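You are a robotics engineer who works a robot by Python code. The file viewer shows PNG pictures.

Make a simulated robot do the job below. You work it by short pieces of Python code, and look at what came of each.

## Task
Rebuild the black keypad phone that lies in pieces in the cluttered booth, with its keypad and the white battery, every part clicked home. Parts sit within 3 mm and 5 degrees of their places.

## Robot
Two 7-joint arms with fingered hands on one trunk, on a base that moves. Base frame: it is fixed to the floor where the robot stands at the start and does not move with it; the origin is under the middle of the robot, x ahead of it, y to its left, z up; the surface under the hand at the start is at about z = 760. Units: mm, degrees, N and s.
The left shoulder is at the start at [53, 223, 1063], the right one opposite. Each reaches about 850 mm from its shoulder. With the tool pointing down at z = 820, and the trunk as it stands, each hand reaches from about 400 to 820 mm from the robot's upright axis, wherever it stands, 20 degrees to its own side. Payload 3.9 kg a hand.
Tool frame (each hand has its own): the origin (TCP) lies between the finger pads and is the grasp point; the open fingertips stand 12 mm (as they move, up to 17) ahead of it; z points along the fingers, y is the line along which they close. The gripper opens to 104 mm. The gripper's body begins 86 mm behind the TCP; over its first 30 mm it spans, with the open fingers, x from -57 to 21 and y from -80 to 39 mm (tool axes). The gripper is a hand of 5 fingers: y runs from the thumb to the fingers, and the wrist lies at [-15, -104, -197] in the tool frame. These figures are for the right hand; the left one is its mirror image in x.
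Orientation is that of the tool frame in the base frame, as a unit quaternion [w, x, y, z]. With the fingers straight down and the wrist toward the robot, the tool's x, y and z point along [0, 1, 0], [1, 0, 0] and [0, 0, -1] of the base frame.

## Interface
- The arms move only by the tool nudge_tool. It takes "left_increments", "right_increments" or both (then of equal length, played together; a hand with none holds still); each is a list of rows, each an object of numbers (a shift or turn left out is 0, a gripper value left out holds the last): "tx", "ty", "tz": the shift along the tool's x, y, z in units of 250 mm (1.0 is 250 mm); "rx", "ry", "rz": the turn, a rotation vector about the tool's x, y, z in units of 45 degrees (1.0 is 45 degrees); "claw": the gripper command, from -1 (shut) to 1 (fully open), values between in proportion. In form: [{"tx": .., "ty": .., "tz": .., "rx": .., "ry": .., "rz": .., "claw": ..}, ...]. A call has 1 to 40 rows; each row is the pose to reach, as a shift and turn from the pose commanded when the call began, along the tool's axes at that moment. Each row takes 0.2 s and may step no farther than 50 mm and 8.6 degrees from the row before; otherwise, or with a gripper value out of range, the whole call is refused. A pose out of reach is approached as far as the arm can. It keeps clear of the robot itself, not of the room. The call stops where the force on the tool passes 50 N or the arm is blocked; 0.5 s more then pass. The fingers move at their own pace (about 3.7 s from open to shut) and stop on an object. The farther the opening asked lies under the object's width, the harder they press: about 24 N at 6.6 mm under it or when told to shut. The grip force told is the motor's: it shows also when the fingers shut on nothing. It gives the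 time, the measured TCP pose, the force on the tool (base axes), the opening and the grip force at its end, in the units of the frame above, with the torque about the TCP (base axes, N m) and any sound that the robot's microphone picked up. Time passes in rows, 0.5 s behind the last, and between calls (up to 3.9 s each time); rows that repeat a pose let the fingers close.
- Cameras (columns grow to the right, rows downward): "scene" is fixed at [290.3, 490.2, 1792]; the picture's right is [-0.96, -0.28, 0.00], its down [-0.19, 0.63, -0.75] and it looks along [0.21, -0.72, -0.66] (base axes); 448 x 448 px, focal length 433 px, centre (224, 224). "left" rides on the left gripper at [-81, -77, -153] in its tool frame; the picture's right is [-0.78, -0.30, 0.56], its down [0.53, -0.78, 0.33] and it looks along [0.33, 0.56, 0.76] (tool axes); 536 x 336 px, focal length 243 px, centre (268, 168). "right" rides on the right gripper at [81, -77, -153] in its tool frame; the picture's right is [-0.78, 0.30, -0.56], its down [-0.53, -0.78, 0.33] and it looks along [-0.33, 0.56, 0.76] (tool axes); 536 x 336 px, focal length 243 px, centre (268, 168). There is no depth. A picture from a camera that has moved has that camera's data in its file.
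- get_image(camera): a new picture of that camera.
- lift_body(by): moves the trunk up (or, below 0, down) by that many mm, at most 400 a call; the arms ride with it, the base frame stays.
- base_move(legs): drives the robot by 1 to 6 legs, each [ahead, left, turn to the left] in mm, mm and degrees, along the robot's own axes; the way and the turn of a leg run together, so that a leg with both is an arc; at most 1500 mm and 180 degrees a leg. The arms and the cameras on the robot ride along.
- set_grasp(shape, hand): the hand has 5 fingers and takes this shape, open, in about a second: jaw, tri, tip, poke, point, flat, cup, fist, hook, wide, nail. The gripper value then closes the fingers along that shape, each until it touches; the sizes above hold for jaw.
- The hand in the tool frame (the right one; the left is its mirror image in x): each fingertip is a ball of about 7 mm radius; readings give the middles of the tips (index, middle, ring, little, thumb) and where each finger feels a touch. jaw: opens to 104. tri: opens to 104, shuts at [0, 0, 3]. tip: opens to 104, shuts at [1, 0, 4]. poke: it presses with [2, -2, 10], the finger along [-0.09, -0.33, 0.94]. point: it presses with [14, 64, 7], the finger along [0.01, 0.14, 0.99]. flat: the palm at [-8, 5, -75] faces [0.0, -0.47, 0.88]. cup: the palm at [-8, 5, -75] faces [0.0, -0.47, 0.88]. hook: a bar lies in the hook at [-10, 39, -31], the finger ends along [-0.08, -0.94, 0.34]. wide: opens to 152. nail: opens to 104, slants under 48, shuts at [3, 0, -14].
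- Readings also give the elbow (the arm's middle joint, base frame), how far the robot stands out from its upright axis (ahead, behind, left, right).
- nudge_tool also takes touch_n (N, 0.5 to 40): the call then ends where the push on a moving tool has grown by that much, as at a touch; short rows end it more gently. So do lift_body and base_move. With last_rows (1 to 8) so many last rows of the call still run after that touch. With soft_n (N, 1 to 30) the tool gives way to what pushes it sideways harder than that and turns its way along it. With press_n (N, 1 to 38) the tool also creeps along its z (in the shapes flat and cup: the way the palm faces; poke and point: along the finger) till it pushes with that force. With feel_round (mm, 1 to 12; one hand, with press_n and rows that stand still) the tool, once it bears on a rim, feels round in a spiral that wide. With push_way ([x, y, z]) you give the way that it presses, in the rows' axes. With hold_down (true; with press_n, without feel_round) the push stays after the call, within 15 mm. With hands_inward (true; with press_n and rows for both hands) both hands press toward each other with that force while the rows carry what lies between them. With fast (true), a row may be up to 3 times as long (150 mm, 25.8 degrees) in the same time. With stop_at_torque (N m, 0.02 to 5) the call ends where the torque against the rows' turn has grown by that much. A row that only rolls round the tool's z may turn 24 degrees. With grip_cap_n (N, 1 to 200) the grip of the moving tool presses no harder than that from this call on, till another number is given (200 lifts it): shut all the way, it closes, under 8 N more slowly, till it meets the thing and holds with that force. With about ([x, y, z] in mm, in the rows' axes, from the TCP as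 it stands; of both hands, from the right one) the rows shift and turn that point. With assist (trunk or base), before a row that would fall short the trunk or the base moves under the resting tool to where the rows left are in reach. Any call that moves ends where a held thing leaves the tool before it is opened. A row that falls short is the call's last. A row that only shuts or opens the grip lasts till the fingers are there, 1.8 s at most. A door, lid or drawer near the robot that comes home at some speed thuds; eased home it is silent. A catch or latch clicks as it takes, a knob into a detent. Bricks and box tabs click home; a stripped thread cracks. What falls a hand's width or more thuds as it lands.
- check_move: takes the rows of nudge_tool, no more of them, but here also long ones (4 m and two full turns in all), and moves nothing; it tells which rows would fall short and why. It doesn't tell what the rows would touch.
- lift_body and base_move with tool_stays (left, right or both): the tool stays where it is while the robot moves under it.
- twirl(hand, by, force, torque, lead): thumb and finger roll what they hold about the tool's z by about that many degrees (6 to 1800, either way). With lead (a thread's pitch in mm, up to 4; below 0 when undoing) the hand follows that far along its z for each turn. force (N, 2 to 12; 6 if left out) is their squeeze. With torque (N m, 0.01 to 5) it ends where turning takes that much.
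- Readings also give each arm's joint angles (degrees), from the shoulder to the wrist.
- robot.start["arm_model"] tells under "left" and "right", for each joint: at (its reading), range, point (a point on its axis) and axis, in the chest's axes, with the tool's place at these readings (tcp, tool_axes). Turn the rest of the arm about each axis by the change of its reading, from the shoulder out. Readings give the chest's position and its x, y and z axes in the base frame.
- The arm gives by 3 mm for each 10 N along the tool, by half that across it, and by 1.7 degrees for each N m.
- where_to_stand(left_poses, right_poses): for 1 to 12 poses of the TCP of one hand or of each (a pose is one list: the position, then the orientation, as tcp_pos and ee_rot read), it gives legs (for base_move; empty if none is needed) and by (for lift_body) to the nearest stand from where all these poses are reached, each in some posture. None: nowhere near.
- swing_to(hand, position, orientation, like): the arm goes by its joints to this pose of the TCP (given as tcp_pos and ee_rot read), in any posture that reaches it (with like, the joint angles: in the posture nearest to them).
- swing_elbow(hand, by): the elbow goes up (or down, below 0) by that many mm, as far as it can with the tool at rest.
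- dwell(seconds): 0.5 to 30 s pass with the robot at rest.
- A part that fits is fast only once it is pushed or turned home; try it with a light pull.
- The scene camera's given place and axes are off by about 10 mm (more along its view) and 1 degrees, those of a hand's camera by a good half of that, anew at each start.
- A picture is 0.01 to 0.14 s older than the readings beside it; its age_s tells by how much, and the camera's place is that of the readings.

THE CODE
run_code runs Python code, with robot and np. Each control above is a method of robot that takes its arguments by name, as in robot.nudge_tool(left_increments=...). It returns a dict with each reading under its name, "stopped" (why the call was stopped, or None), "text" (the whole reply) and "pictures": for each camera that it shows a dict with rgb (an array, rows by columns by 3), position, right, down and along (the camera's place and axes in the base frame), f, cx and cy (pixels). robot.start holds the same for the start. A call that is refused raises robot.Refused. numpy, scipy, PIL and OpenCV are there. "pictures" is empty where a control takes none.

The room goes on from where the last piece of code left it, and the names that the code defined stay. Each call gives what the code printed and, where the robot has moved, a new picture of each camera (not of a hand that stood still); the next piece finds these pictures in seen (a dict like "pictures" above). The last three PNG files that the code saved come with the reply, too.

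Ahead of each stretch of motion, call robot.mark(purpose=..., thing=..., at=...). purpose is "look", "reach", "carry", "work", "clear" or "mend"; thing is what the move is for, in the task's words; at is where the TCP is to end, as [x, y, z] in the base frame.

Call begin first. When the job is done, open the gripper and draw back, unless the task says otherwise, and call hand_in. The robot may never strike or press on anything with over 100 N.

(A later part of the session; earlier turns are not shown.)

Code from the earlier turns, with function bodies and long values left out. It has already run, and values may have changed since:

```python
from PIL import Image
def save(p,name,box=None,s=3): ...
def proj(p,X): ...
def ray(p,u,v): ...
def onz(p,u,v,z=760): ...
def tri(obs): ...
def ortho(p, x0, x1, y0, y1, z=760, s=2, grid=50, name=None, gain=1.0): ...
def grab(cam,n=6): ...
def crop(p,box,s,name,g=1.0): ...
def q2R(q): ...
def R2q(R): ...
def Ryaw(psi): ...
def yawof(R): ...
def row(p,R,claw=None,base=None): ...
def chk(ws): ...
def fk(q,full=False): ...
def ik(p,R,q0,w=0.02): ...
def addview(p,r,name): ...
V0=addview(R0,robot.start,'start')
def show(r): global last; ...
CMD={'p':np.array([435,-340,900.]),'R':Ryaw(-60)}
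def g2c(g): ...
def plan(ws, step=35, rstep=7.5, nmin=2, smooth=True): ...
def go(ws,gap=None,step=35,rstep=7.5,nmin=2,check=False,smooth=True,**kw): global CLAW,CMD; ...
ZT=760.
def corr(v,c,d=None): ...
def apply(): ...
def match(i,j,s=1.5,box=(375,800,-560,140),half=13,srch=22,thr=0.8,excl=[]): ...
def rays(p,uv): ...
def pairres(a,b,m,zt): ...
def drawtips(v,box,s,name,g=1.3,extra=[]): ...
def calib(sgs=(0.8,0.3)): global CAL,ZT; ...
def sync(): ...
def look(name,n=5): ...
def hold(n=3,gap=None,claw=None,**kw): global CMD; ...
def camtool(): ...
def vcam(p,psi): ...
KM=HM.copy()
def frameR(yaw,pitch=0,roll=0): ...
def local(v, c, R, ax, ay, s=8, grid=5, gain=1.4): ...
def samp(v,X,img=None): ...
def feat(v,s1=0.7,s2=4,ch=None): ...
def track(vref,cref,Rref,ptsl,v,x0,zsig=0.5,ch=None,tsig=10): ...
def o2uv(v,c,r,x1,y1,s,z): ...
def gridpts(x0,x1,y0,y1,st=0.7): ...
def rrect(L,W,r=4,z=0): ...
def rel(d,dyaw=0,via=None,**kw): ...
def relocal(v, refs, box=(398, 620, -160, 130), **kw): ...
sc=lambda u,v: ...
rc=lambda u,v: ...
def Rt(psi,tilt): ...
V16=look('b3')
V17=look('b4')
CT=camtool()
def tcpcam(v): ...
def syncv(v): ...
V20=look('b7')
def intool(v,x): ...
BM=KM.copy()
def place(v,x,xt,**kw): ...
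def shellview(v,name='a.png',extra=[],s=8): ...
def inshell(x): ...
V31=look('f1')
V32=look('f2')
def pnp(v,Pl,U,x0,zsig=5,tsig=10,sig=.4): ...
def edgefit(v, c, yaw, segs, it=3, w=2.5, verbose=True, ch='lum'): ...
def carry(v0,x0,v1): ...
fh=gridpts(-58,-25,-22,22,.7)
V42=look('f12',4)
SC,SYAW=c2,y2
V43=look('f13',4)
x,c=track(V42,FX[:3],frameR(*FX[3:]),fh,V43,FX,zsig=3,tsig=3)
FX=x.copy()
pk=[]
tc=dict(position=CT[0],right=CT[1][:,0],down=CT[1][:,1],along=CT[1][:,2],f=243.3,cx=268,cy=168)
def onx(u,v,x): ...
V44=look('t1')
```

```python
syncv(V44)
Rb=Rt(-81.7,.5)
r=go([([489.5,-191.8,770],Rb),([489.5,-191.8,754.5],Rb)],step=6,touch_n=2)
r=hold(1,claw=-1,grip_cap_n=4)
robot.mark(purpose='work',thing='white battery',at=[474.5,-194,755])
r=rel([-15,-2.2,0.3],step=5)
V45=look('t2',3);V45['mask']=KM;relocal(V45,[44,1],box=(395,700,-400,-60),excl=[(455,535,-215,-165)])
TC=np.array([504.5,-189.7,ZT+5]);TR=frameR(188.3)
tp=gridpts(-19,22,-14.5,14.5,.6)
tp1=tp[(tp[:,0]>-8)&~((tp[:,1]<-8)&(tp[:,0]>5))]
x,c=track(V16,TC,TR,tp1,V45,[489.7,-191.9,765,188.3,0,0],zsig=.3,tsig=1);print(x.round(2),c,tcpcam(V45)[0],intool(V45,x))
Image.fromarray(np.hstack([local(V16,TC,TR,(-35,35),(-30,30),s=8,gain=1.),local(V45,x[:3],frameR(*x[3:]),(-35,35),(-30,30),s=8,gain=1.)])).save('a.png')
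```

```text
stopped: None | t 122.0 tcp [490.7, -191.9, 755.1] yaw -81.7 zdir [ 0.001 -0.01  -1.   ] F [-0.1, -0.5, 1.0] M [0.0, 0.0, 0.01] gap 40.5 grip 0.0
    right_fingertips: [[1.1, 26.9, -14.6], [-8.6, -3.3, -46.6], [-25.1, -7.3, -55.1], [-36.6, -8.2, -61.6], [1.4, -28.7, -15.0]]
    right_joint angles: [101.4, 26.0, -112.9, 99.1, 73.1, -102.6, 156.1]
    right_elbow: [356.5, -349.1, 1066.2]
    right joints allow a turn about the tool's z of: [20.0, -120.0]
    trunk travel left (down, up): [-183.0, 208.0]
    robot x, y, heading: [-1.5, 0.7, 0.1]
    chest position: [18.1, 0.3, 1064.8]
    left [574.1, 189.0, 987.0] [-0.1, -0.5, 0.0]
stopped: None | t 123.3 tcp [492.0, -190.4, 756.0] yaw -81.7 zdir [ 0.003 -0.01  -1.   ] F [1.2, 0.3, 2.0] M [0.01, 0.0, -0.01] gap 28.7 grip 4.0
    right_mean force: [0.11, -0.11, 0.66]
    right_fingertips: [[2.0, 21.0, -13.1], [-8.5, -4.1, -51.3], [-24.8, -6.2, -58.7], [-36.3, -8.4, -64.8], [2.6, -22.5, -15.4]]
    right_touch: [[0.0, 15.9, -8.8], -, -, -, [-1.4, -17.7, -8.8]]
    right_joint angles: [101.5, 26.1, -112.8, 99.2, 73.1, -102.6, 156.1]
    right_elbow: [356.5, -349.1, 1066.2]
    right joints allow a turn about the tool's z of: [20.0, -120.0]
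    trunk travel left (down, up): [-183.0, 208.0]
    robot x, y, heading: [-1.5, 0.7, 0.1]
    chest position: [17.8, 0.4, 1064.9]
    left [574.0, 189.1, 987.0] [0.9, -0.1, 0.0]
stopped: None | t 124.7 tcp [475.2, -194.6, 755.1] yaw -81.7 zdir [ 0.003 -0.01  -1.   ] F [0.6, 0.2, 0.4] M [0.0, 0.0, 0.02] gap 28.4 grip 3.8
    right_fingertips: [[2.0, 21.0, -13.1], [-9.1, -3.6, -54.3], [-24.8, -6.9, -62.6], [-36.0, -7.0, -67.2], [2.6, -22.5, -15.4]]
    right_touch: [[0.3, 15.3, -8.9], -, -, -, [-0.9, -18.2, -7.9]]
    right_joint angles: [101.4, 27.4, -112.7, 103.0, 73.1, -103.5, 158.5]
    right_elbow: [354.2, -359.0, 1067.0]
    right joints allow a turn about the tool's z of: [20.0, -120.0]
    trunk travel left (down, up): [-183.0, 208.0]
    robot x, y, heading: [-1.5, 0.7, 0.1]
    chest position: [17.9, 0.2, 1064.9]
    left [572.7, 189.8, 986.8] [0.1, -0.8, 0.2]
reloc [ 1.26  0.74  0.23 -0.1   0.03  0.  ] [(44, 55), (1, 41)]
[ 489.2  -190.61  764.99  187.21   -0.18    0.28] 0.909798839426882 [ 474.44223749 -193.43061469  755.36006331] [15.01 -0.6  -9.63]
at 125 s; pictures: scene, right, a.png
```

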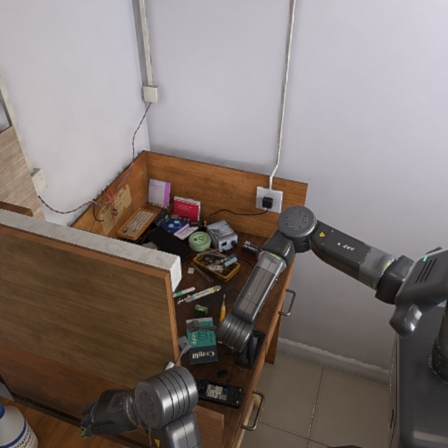

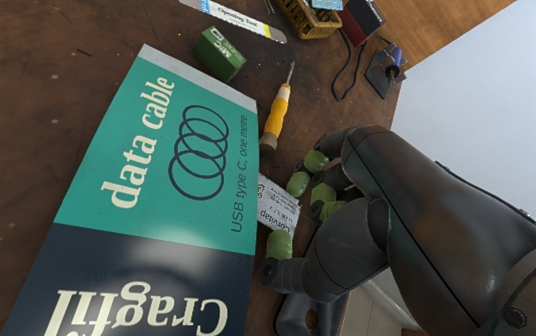

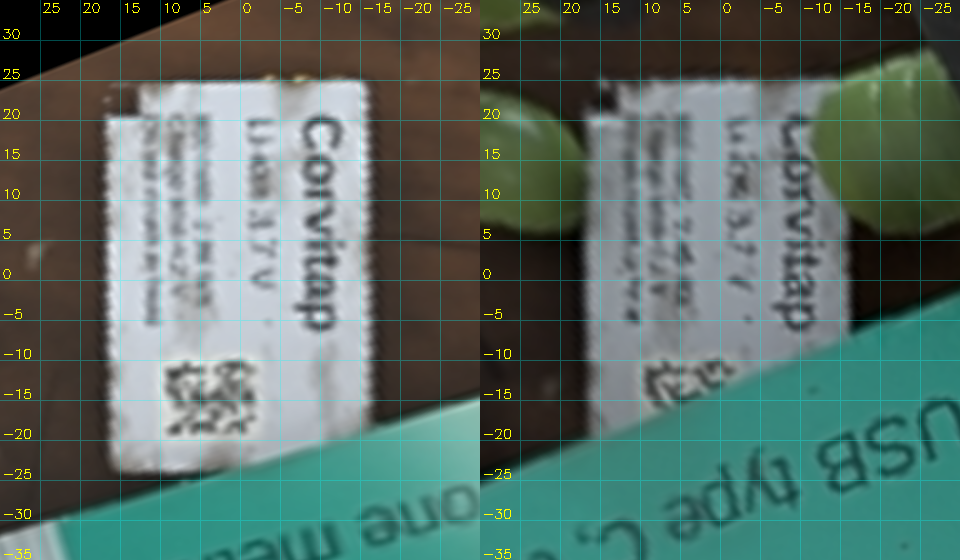

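```python
robot.mark(purpose='reach',thing='white battery',at=[488,-190.8,753])
syncv(V45)
r=hold(1,gap=37)
r=go([([488,-191.2,755.5],Rt(-82.8,.8))],step=5)
r=hold(4,press_n=5)
r=hold(3,claw=-1,grip_cap_n=6,press_n=5)
robot.mark(purpose='carry',thing='white battery',at=[468,-32,769])
r=rel([0,0,18],step=4)
V46=look('t3',3);V46['mask']=KM;relocal(V46,[44,45],box=(395,700,-400,-60),excl=[(435,535,-225,-165)])
tp2=tp[(tp[:,0]>-16)&~((tp[:,1]<-8)&(abs(tp[:,0]-2)<13))]
x,c=track(V16,TC,TR,tp2,V46,x+[0,0,14,0,0,0],zsig=4,tsig=10);print(x.round(2),c,tcpcam(V46)[0],intool(V46,x))
drawtips(V46,(215,140,335,280),7,'a.png')
```

```text
stopped: None | t 126.0 tcp [475.1, -194.7, 754.8] yaw -81.7 zdir [ 0.001 -0.01  -1.   ] F [-1.0, -0.3, -0.6] M [0.01, -0.04, -0.04] gap 36.7 grip 0.0
    right_mean force: [0.16, -0.09, 0.15]
    right_fingertips: [[1.9, 26.0, -12.6], [-8.4, -4.1, -48.4], [-25.3, -7.4, -57.4], [-36.4, -7.2, -61.8], [1.3, -27.4, -14.9]]
    right_joint angles: [101.4, 27.5, -112.7, 103.0, 73.1, -103.5, 158.5]
    right_elbow: [354.2, -359.0, 1067.0]
    right joints allow a turn about the tool's z of: [20.0, -120.0]
    trunk travel left (down, up): [-183.0, 208.0]
    robot x, y, heading: [-1.5, 0.7, 0.1]
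    chest position: [18.0, 0.2, 1064.9]
    left [572.8, 189.8, 986.8] [0.0, -0.3, -0.6]
stopped: None | t 127.1 tcp [488.9, -191.5, 755.6] yaw -82.8 zdir [ 0.001 -0.02  -1.   ] F [0.4, -0.4, -0.2] M [-0.02, 0.01, 0.01] gap 36.7 grip 0.1
    right_fingertips: [[1.9, 26.0, -12.6], [-9.6, -4.2, -46.5], [-25.4, -6.9, -54.9], [-36.4, -7.2, -61.8], [1.3, -27.4, -14.9]]
    right_joint angles: [101.7, 25.6, -113.2, 99.0, 74.0, -103.1, 157.2]
    right_elbow: [357.3, -348.7, 1066.3]
    right joints allow a turn about the tool's z of: [20.0, -120.0]
    trunk travel left (down, up): [-183.0, 208.0]
    robot x, y, heading: [-1.5, 0.7, 0.1]
    chest position: [17.1, 0.3, 1065.9]
    left [572.7, 189.8, 986.7] [-0.1, 0.1, 0.2]
stopped: None | t 128.2 tcp [489.4, -191.0, 753.0] yaw -82.8 zdir [ 0.001 -0.02  -1.   ] F [-0.5, -1.1, 4.1] M [-0.03, -0.05, 0.02] gap 37.3 grip 0.1
    right_mean force: [0.03, -0.58, 2.96]
    right_fingertips: [[0.6, 26.5, -13.5], [-9.6, -4.2, -46.5], [-25.4, -6.9, -54.9], [-36.4, -7.2, -61.8], [1.3, -27.4, -14.9]]
    right_touch: [[4.2, 21.8, -5.8], -, -, -, [-1.0, -28.0, -7.6]]
    right_joint angles: [101.3, 25.5, -113.3, 98.7, 73.6, -102.9, 157.3]
    right_elbow: [356.4, -347.5, 1064.9]
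    right joints allow a turn about the tool's z of: [20.0, -120.0]
    trunk travel left (down, up): [-183.0, 208.0]
    robot x, y, heading: [-1.5, 0.7, 0.1]
    chest position: [16.7, 0.4, 1065.9]
    left [572.7, 190.0, 986.5] [0.1, -0.5, -0.3]
stopped: None | t 129.7 tcp [489.1, -191.0, 752.5] yaw -82.8 zdir [ 0.001 -0.02  -1.   ] F [-0.5, 0.0, 6.9] M [0.06, 0.0, 0.03] gap 30.0 grip 5.8
    right_mean force: [-0.77, 0.01, 5.37]
    right_fingertips: [[2.4, 21.6, -14.3], [-8.8, -4.4, -55.8], [-23.4, -7.5, -62.1], [-35.1, -7.8, -68.1], [1.5, -23.7, -14.4]]
    right_touch: [[0.4, 17.2, -9.3], -, -, -, [-0.7, -18.2, -9.5]]
    right_joint angles: [101.2, 25.4, -113.3, 98.6, 73.6, -102.8, 157.2]
    right_elbow: [357.2, -346.4, 1065.8]
    right joints allow a turn about the tool's z of: [20.0, -120.0]
    trunk travel left (down, up): [-183.0, 208.0]
    robot x, y, heading: [-1.5, 0.7, 0.1]
    chest position: [16.5, 0.5, 1067.6]
    left [572.5, 190.2, 986.8] [-0.3, 0.2, -0.2]
stopped: None | t 131.4 tcp [488.2, -191.6, 769.3] yaw -82.8 zdir [ 0.001 -0.022 -1.   ] F [0.9, 0.1, -0.1] M [-0.02, -0.05, -0.03] gap 28.6 grip 5.6
    right_fingertips: [[2.7, 22.4, -12.3], [-9.4, -2.8, -57.8], [-24.7, -4.8, -64.6], [-36.9, -4.8, -70.9], [1.5, -23.7, -14.4]]
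    right_touch: [[-0.2, 15.7, -9.2], -, -, -, [-0.5, -16.8, -9.5]]
    right_joint angles: [102.6, 26.0, -112.1, 99.7, 74.8, -104.4, 156.8]
    right_elbow: [354.8, -348.4, 1072.0]
    right joints allow a turn about the tool's z of: [20.0, -120.0]
    trunk travel left (down, up): [-183.0, 208.0]
    robot x, y, heading: [-1.5, 0.7, 0.1]
    chest position: [17.1, 0.2, 1065.5]
    left [572.8, 189.9, 986.8] [0.3, 0.4, 0.6]
reloc [ 0.57  0.58  0.03 -0.03  0.08 -0.04] [(44, 122), (45, 80)]
[ 491.36 -186.8   783.72  191.82    4.02   -2.66] 0.8068707600178178 [ 487.29944046 -190.47459361  768.13699139] [  4.47  -2.81 -15.65]
at 131 s; pictures: scene, right, a.png
```

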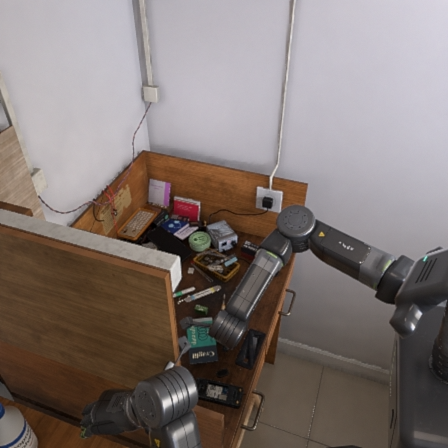

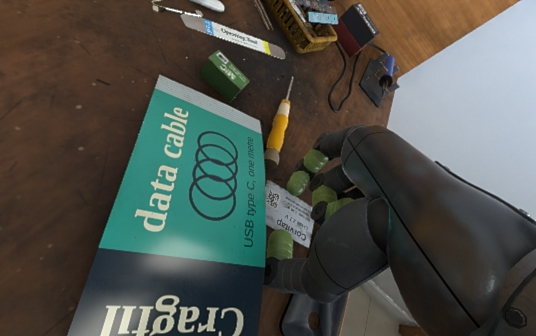

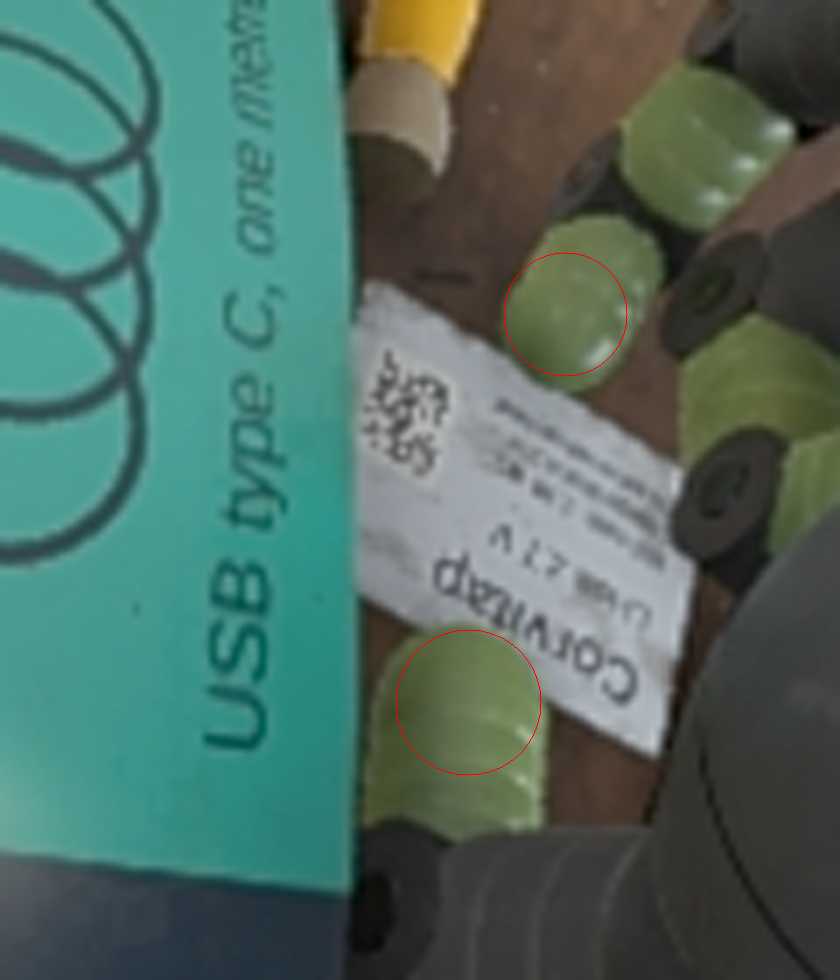

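```python
syncv(V46)
r=go([([478,-193,795],-82.8),([470,-185,822],-65),([460,-90,822],30),([465,-40,812],85),([467.5,-32.5,788],93.1)],step=14,rstep=7.5)
V47=look('t4');V47['mask']=KM;relocal(V47,[6,24,39],excl=[(400,535,-65,8)])
tp3=gridpts(-25,22,-17.5,17.5,.6);tp3=tp3[~((abs(tp3[:,1]+1.5)>12)&(tp3[:,0]>-10)&(tp3[:,0]<13))&~((tp3[:,1]>5)&(tp3[:,0]>15))]
p,R=tcpcam(V47)
for zs in (.3,5):
    x,c=track(V16,TC,TR,tp3,V47,np.r_[p+R@[1.5,0,-11],5,0,0],zsig=zs,tsig=10);print(x.round(2),c,p,intool(V47,x),inshell(x))
xf,c=track(V43,FX[:3],frameR(*FX[3:]),fh,V47,FX,zsig=.1,tsig=.1);print('frame',xf.round(2),c,inshell(xf))
print(edgefit(V47,SC,SYAW,[(1,-24.2,-48,4,1,1),(0,-60.0,-14,10,1,1)]))
crop(V47,(160,130,340,300),6,'b.png',1.7)
Image.fromarray(np.hstack([local(V47,SC+[0,0,14.3],frameR(SYAW),(-68,50),(-32,32),s=8,gain=2.2),local(V47,x[:3],frameR(*x[3:]),(-68,50),(-32,32),s=8,gain=1.2)])).save('a.png')
```

```text
stopped: None | t 137.4 tcp [468.8, -33.3, 787.2] yaw 93.0 zdir [-0.     0.002 -1.   ] F [-0.3, -0.4, -0.4] M [0.01, 0.02, 0.01] gap 28.6 grip 5.6
    right_fingertips: [[2.5, 21.3, -13.8], [-9.4, -2.8, -57.8], [-24.7, -4.8, -64.6], [-36.9, -4.8, -70.9], [1.5, -23.7, -14.4]]
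    right_touch: [[-0.3, 16.9, -9.1], -, -, -, [-0.3, -16.9, -8.9]]
    right_joint angles: [103.2, 33.0, -109.5, 97.1, 118.0, -42.3, -44.7]
    right_elbow: [337.5, -382.8, 1075.7]
    right joints allow a turn about the tool's z of: [20.0, -150.0]
    trunk travel left (down, up): [-183.0, 208.0]
    robot x, y, heading: [-1.5, 0.7, 0.1]
    chest position: [16.7, 0.1, 1066.0]
    left [572.6, 189.8, 986.9] [0.6, 0.4, 0.1]
reloc [ 0.31  0.02 -1.04 -0.09 -0.02 -0.01] [(6, 37), (24, 45), (39, 42)]
[466.14 -33.42 798.32   3.44  -4.26  -1.39] 0.7744157878026079 [467.92565447 -33.01362263 787.24164522] [  1.82  -0.28 -11.07] [ 1.23 -0.52 38.3   0.4  -4.26 -1.39]
[465.43 -34.2  799.61   4.16  -2.67  -2.1 ] 0.7768002472778062 [467.92565447 -33.01362263 787.24164522] [  2.57  -1.03 -12.37] [ 0.48 -1.27 39.6   1.13 -2.67 -2.1 ]
frame [465.28 -32.04 773.82   3.53  -0.    -0.  ] 0.9244248969240549 [ 0.45  0.9  13.8   0.5  -0.   -0.  ]
[[-0.1, 0.0, 0.0, 0.0, 0.0, 0.0, 0.0, 0.0, 0.0, 0.1, 0.0, 0.1, 0.0], [-1.5, -1.4, -1.5, 0.2, 0.2, 0.1]]
(array([465.86254389, -32.60140843, 760.01473409]), np.float64(3.4085968943192655))
at 137 s; pictures: scene, right, b.png, a.png
```

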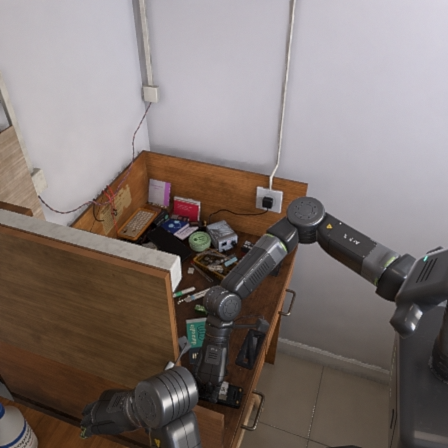

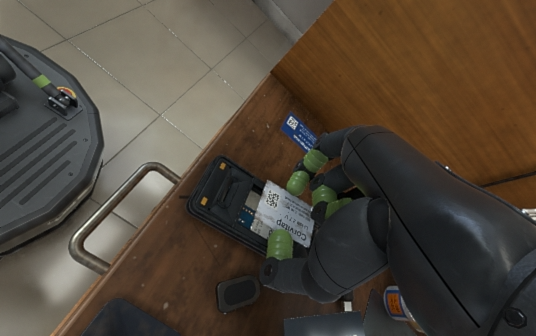

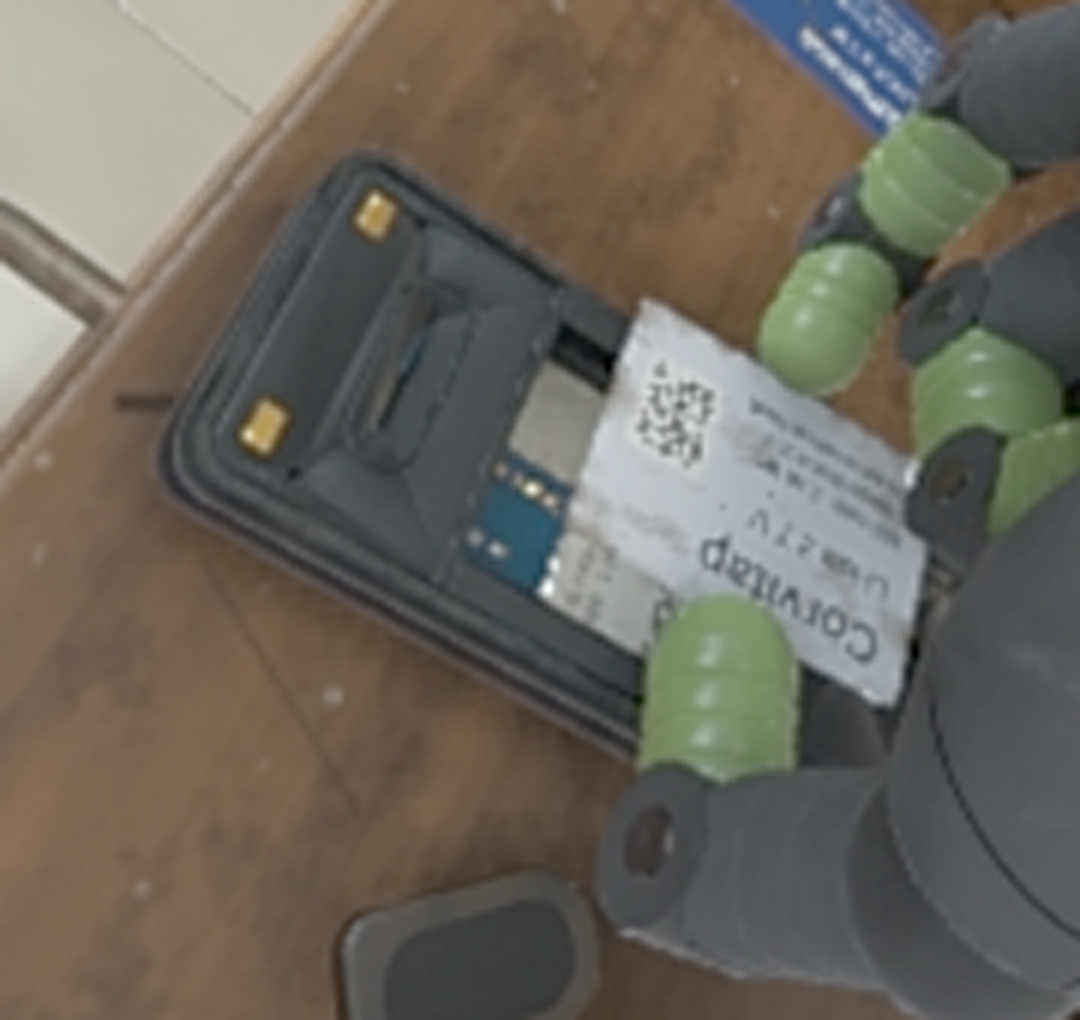

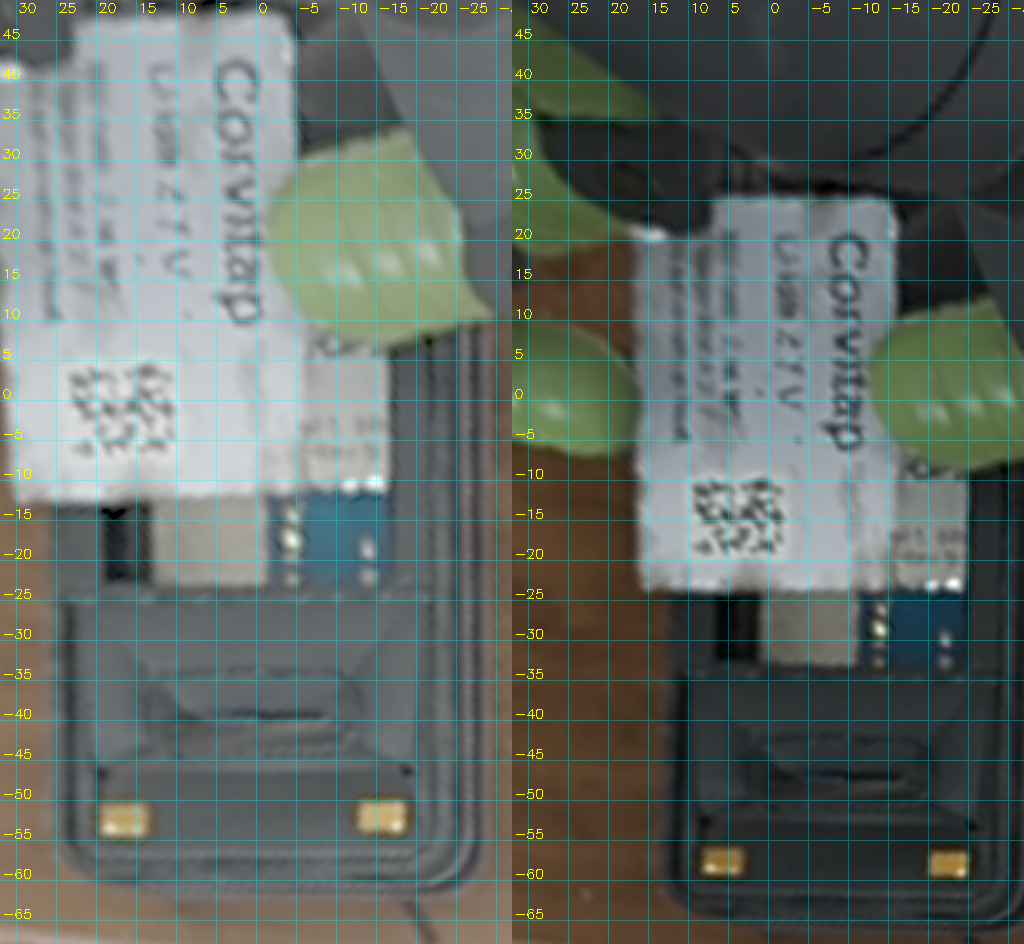

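```python
SC=np.array([465.2,-32.4,ZT]);SYAW=3.5;FX=xf.copy()
TX=np.array([465.9,-33.7,798.8,3.7,-3.6,-1.6])
xt=np.r_[SC+frameR(SYAW)@[2.0,0,22.3],SYAW,-1,-0.3]
r=place(V47,TX,xt,step=4,touch_n=1.5)
V48=look('t5',4);V48['mask']=KM;relocal(V48,[6,24,47],excl=[(400,535,-65,8)])
tp4=tp3[(tp3[:,0]>-22)&(abs(tp3[:,1])<15)]
x,c=track(V47,TX[:3],frameR(*TX[3:]),tp4,V48,carry(V47,TX,V48),zsig=.3,tsig=10);print(x.round(2),c,intool(V48,x),inshell(x))
xf,c=track(V47,FX[:3],frameR(*FX[3:]),fh,V48,FX,zsig=.1,tsig=.1);print('frame',xf.round(2),c,inshell(xf))
crop(V48,(190,140,340,290),7,'b.png',1.9)
```

```text
shift [  0.76   1.65 -16.55]
stopped: None | t 139.0 tcp [468.6, -32.5, 770.0] yaw 93.0 zdir [-0.038  0.017 -0.999] F [0.4, 1.2, -0.5] M [0.02, 0.01, 0.02] gap 28.6 grip 6.1
    right_fingertips: [[2.5, 21.3, -13.8], [-9.4, -2.8, -57.8], [-24.7, -4.8, -64.6], [-36.9, -4.8, -70.9], [1.5, -23.7, -14.4]]
    right_touch: [[-0.2, 17.5, -9.3], -, -, -, [0.1, -17.2, -9.0]]
    right_joint angles: [99.8, 32.4, -108.2, 94.0, 119.8, -43.4, -47.7]
    right_elbow: [337.8, -382.1, 1060.0]
    right joints allow a turn about the tool's z of: [20.0, -140.0]
    trunk travel left (down, up): [-183.0, 208.0]
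    robot x, y, heading: [-1.5, 0.7, 0.1]
    chest position: [16.9, 0.1, 1066.0]
    left [572.8, 189.8, 986.7] [-0.1, 0.6, 0.1]
reloc [ 0.21 -0.49 -0.73  0.08  0.    0.09] [(6, 31), (24, 36), (47, 37)]
[467.98 -32.85 782.18   3.55  -0.9   -1.41] 0.9712736028946425 [  2.06  -0.58 -11.57] [ 2.75 -0.62 22.16  0.05 -0.9  -1.41]
frame [465.37 -32.11 773.81   3.47  -0.    -0.  ] 0.9116859979833061 [ 0.19  0.28 13.8  -0.03 -0.   -0.  ]
at 139 s; pictures: scene, right, b.png
```

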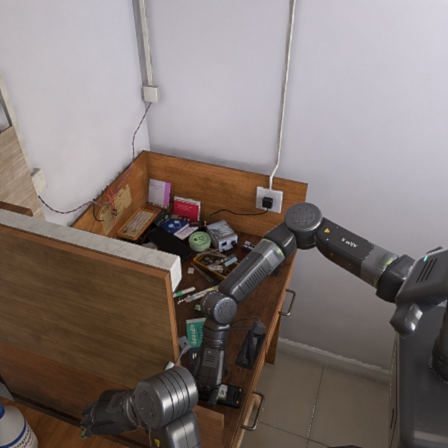

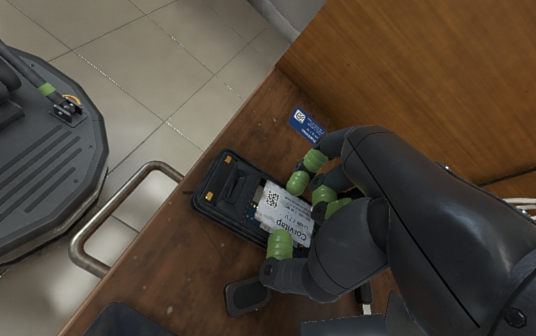

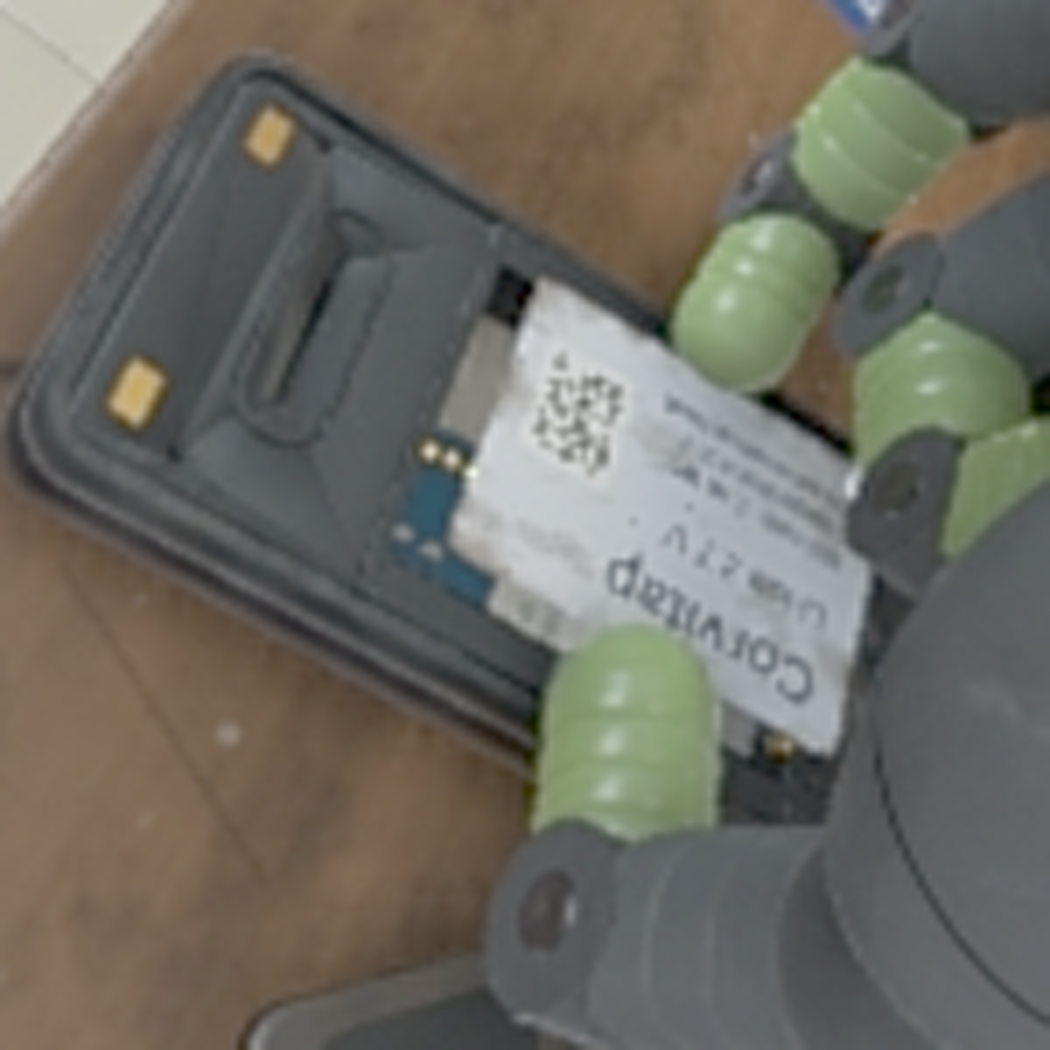

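```python
r=rel([-0.5,0.6,-2.4],step=.8,touch_n=1.2,smooth=False)
V49=look('t6',3);V49['mask']=KM;relocal(V49,[6,24,47],excl=[(400,535,-65,8)])
x,c=track(V47,TX[:3],frameR(*TX[3:]),tp4,V49,carry(V47,TX,V49),zsig=.3,tsig=10);print(x.round(2),c,intool(V49,x),inshell(x))
q=inshell(x)
if abs(q[0]-2.2)<1 and abs(q[1])<.9:
    r=rel([0,0,1.0],gap=35,nmin=2)
    V50=look('t7',3);V50['mask']=KM;relocal(V50,[6,24,47],excl=[(400,535,-65,8)])
    best=max([track(V47,TX[:3],frameR(*TX[3:]),tp4,V50,np.r_[x[:2],z,SYAW,0,0],zsig=4,tsig=10) for z in (773,776,779)],key=lambda a:a[1]);x,c=best;print(x.round(2),c,inshell(x))
    xf,c=track(V47,FX[:3],frameR(*FX[3:]),fh,V50,FX,zsig=.1,tsig=.1);print('frame',xf.round(2),c,inshell(xf))
    crop(V50,(190,140,340,290),7,'b.png',1.9)
```

```text
stopped: None | t 140.1 tcp [469.2, -32.2, 768.6] yaw 93.0 zdir [-0.038  0.017 -0.999] F [-0.9, -0.3, 0.8] M [-0.06, -0.03, -0.05] gap 28.6 grip 6.3
    right_fingertips: [[2.5, 21.3, -13.8], [-9.4, -2.8, -57.8], [-24.7, -4.8, -64.6], [-36.9, -4.8, -70.9], [1.5, -23.7, -14.4]]
    right_touch: [[-0.2, 17.4, -8.7], -, -, -, [-0.6, -18.5, -9.3]]
    right_joint angles: [99.6, 32.4, -108.3, 94.1, 119.6, -43.1, -47.5]
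    right_elbow: [342.4, -383.9, 1058.6]
    right joints allow a turn about the tool's z of: [20.0, -140.0]
    trunk travel left (down, up): [-183.0, 208.0]
    robot x, y, heading: [-1.5, 0.7, 0.1]
    chest position: [16.8, 0.1, 1066.0]
    left [572.7, 189.8, 986.8] [0.8, -0.5, -0.2]
reloc [-0.21  0.15  0.46  0.   -0.01  0.1 ] [(6, 31), (24, 39), (47, 39)]
[466.8  -32.59 780.91   3.53  -0.86  -1.54] 0.9694499227066038 [  2.07  -0.58 -11.58] [ 1.58 -0.29 20.89  0.03 -0.86 -1.54]
stopped: None | t 141.4 tcp [469.1, -30.0, 770.0] yaw 93.0 zdir [-0.038  0.017 -0.999] F [-0.2, 0.6, 0.2] M [0.0, 0.01, 0.0] gap 34.6 grip 0.0
    right_fingertips: [[2.3, 24.4, -12.3], [-9.4, -2.8, -57.8], [-24.7, -4.8, -64.6], [-36.2, -6.2, -71.1], [1.1, -26.0, -14.8]]
    right_joint angles: [99.7, 32.3, -108.2, 94.2, 119.5, -43.2, -47.3]
    right_elbow: [338.9, -382.5, 1059.1]
    right joints allow a turn about the tool's z of: [20.0, -140.0]
    trunk travel left (down, up): [-183.0, 208.0]
    robot x, y, heading: [-1.5, 0.7, 0.1]
    chest position: [16.8, 0.1, 1066.0]
    left [572.8, 189.8, 986.7] [0.5, 0.2, 0.3]
reloc [-0.39 -0.83 -1.04  0.11 -0.13  0.16] [(6, 33), (24, 37), (47, 38)]
[467.5  -32.59 776.06   2.65   2.17  -2.54] 0.9256912125435816 [ 2.28 -0.33 16.05 -0.85  2.17 -2.54]
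frame [465.38 -31.89 773.81   3.77   0.    -0.  ] 0.9300461241399098 [ 0.21  0.5  13.8   0.27  0.   -0.  ]
at 141 s; pictures: scene, right, b.png
```

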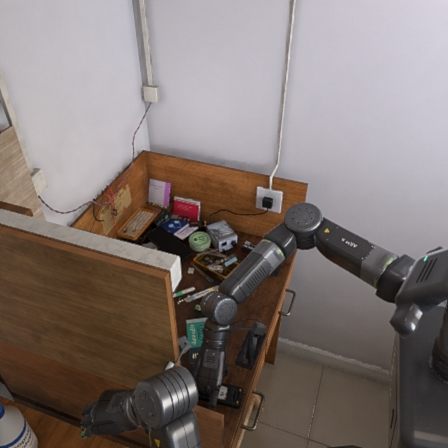

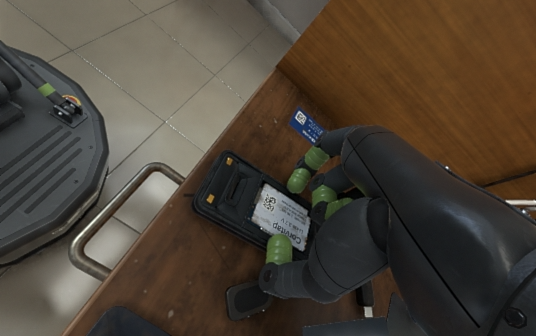

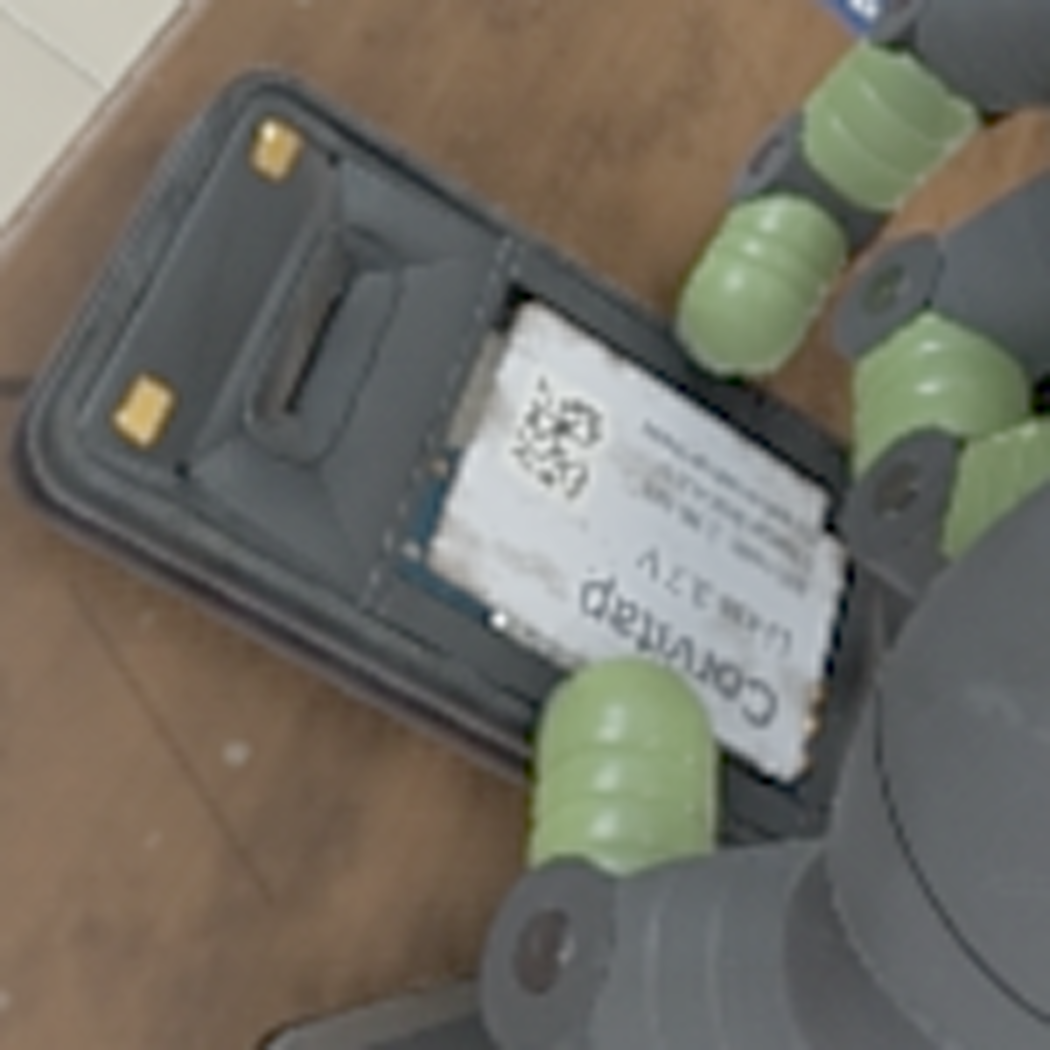

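```python
robot.mark(purpose='work',thing='white battery',at=[471,-32,766])
TX2=x.copy();syncv(V50)
r=go([([471,-32,773],Rt(93.5,.8))],nmin=2)
r=hold(1,gap=5)
r=rel([0,0,-4],nmin=8,press_n=12)
V51=look('t8',4);V51['mask']=KM;relocal(V51,[6,24,47],excl=[(400,535,-65,8)])
tp5=gridpts(-25,-9,-17,17,.6)
x,c=track(V50,TX2[:3],frameR(*TX2[3:]),tp5,V51,TX2,zsig=4,tsig=10);print(x.round(2),c,inshell(x))
crop(V51,(190,140,340,290),7,'b.png',1.9)
```

```text
stopped: None | t 142.3 tcp [471.2, -31.9, 773.2] yaw 93.3 zdir [ 0.002  0.014 -1.   ] F [-0.8, 0.5, -0.8] M [0.0, 0.04, 0.02] gap 33.8 grip 0.0
    right_fingertips: [[2.3, 24.4, -12.3], [-9.1, -3.5, -47.5], [-25.1, -6.7, -55.9], [-35.8, -7.9, -62.8], [1.6, -24.6, -14.8]]
    right_joint angles: [100.7, 33.0, -108.7, 95.8, 117.4, -41.9, -46.6]
    right_elbow: [340.5, -384.7, 1066.2]
    right joints allow a turn about the tool's z of: [20.0, -140.0]
    trunk travel left (down, up): [-183.0, 208.0]
    robot x, y, heading: [-1.5, 0.7, 0.1]
    chest position: [16.8, 0.1, 1066.0]
    left [572.7, 189.8, 986.7] [-0.3, 0.5, 0.9]
stopped: None | t 143.8 tcp [471.2, -31.9, 773.1] yaw 93.3 zdir [ 0.002  0.016 -1.   ] F [0.5, -0.1, -0.4] M [0.02, 0.0, -0.01] gap 6.4 grip 0.0
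    right_mean force: [-0.03, -0.09, 0.01]
    right_fingertips: [[3.8, 9.6, -13.3], [-8.5, -2.9, -47.4], [-25.0, -6.4, -54.7], [-35.8, -8.5, -62.6], [1.6, -11.2, -14.9]]
    right_joint angles: [100.6, 33.0, -108.7, 95.8, 117.5, -41.9, -46.7]
    right_elbow: [340.5, -384.7, 1066.2]
    right joints allow a turn about the tool's z of: [20.0, -140.0]
    trunk travel left (down, up): [-183.0, 208.0]
    robot x, y, heading: [-1.5, 0.7, 0.1]
    chest position: [16.8, 0.1, 1066.0]
    left [572.8, 189.8, 986.7] [0.1, -0.9, 0.9]
stopped: None | t 145.9 tcp [473.5, -29.2, 765.8] yaw 93.3 zdir [ 0.003  0.022 -1.   ] F [-0.6, 0.3, 13.2] M [0.07, 0.07, 0.02] gap 4.8 grip 1.3
    right_fingertips: [[4.5, 6.2, -17.1], [-9.2, -2.2, -55.3], [-25.3, -6.5, -61.9], [-35.8, -7.2, -67.7], [2.5, -7.5, -18.6]]
    right_touch: [[7.4, 7.8, -11.2], -, -, -, [1.6, -5.5, -10.6]]
    right_joint angles: [99.1, 32.7, -108.3, 94.9, 116.9, -41.2, -47.4]
    right_elbow: [340.2, -384.1, 1053.7]
    right joints allow a turn about the tool's z of: [20.0, -140.0]
    trunk travel left (down, up): [-183.0, 208.0]
    robot x, y, heading: [-1.5, 0.7, 0.1]
    chest position: [15.1, 0.5, 1067.2]
    left [572.4, 189.9, 986.8] [-0.8, -0.1, 0.5]
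reloc [ 0.55 -0.56  0.03  0.02 -0.05  0.01] [(6, 33), (24, 39), (47, 40)]
[467.53 -32.3  775.57   2.94   2.44  -2.21] 0.9676120421980445 [ 2.34 -0.04 15.56 -0.56  2.44 -2.21]
at 146 s; pictures: scene, right, b.png
```

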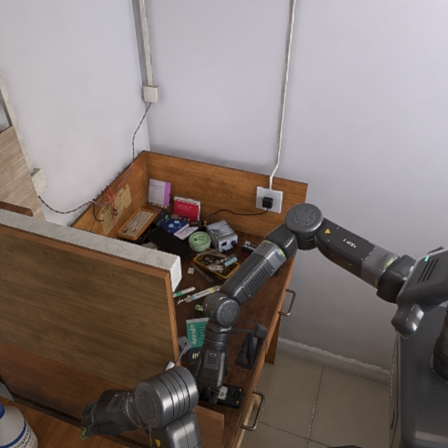

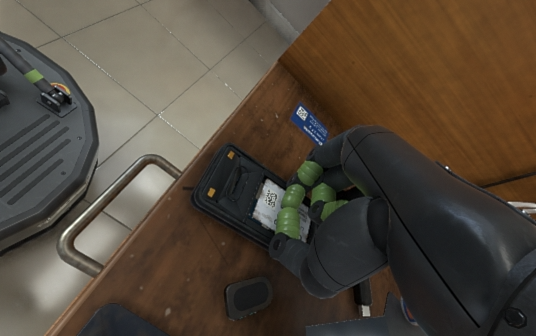

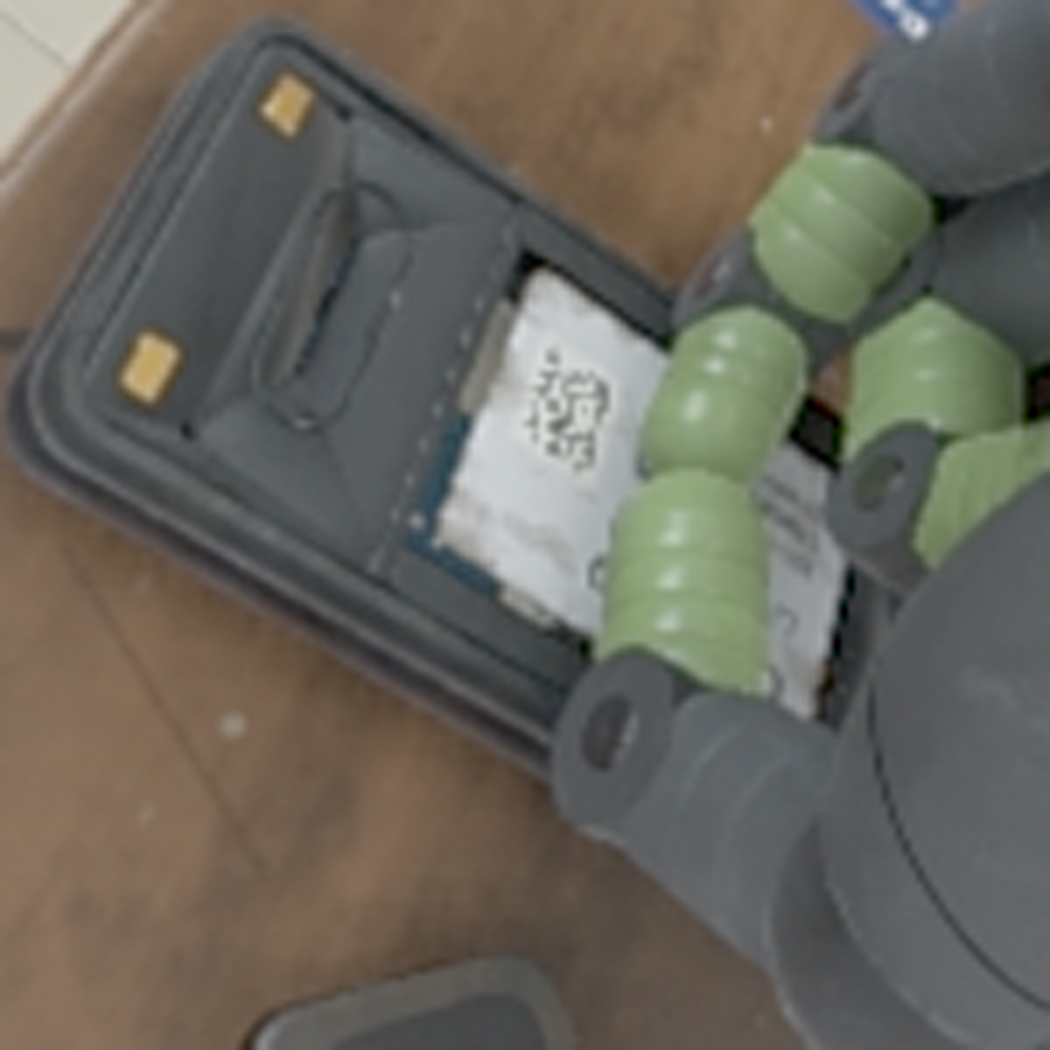

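```python
print(tcpcam(V51)[0],tcpcam(V43)[0])
r=hold(7,press_n=22)
V52=look('t9',4);V52['mask']=KM;relocal(V52,[6,24,47],excl=[(400,535,-65,8)])
x,c=track(V50,TX2[:3],frameR(*TX2[3:]),tp5,V52,TX2,zsig=4,tsig=10);print(x.round(2),c,inshell(x),tcpcam(V52)[0])
Image.fromarray(np.hstack([local(v,SC+[0,0,15.5],frameR(SYAW),(-68,50),(-32,32),s=8,gain=1.8) for v in (V50,V51,V52)])).save('a.png')
```

```text
[471.28648684 -30.64571431 765.18131734] [464.70500175 -31.49611662 768.44896545]
stopped: None | t 147.5 tcp [473.5, -29.0, 765.3] yaw 93.2 zdir [ 0.005  0.028 -1.   ] F [-1.7, -0.2, 21.6] M [0.06, 0.08, -0.01] gap 6.0 grip 4.2
    right_mean force: [-0.8, -0.15, 20.62]
    right_fingertips: [[5.5, 5.7, -16.8], [-8.3, -2.6, -56.4], [-25.1, -6.7, -63.0], [-36.6, -7.5, -68.4], [2.5, -7.5, -18.6]]
    right_touch: [[7.2, 8.5, -11.5], -, -, -, [0.4, -6.9, -10.7]]
    right_joint angles: [98.7, 32.8, -108.0, 94.8, 116.9, -41.2, -47.7]
    right_elbow: [339.9, -385.6, 1056.4]
    right joints allow a turn about the tool's z of: [20.0, -140.0]
    trunk travel left (down, up): [-183.0, 208.0]
    robot x, y, heading: [-1.5, 0.7, 0.1]
    chest position: [14.7, 0.5, 1065.6]
    left [572.3, 189.9, 986.7] [0.2, 0.5, -0.2]
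reloc [ 0.16  0.42 -0.11 -0.02 -0.02 -0.05] [(6, 29), (24, 39), (47, 40)]
[467.2  -32.86 776.44   2.68   2.57  -2.8 ] 0.9796907982962227 [ 1.97 -0.58 16.42 -0.82  2.57 -2.8 ] [471.31492902 -30.57833118 764.86327042]
at 148 s; pictures: scene, a.png
```

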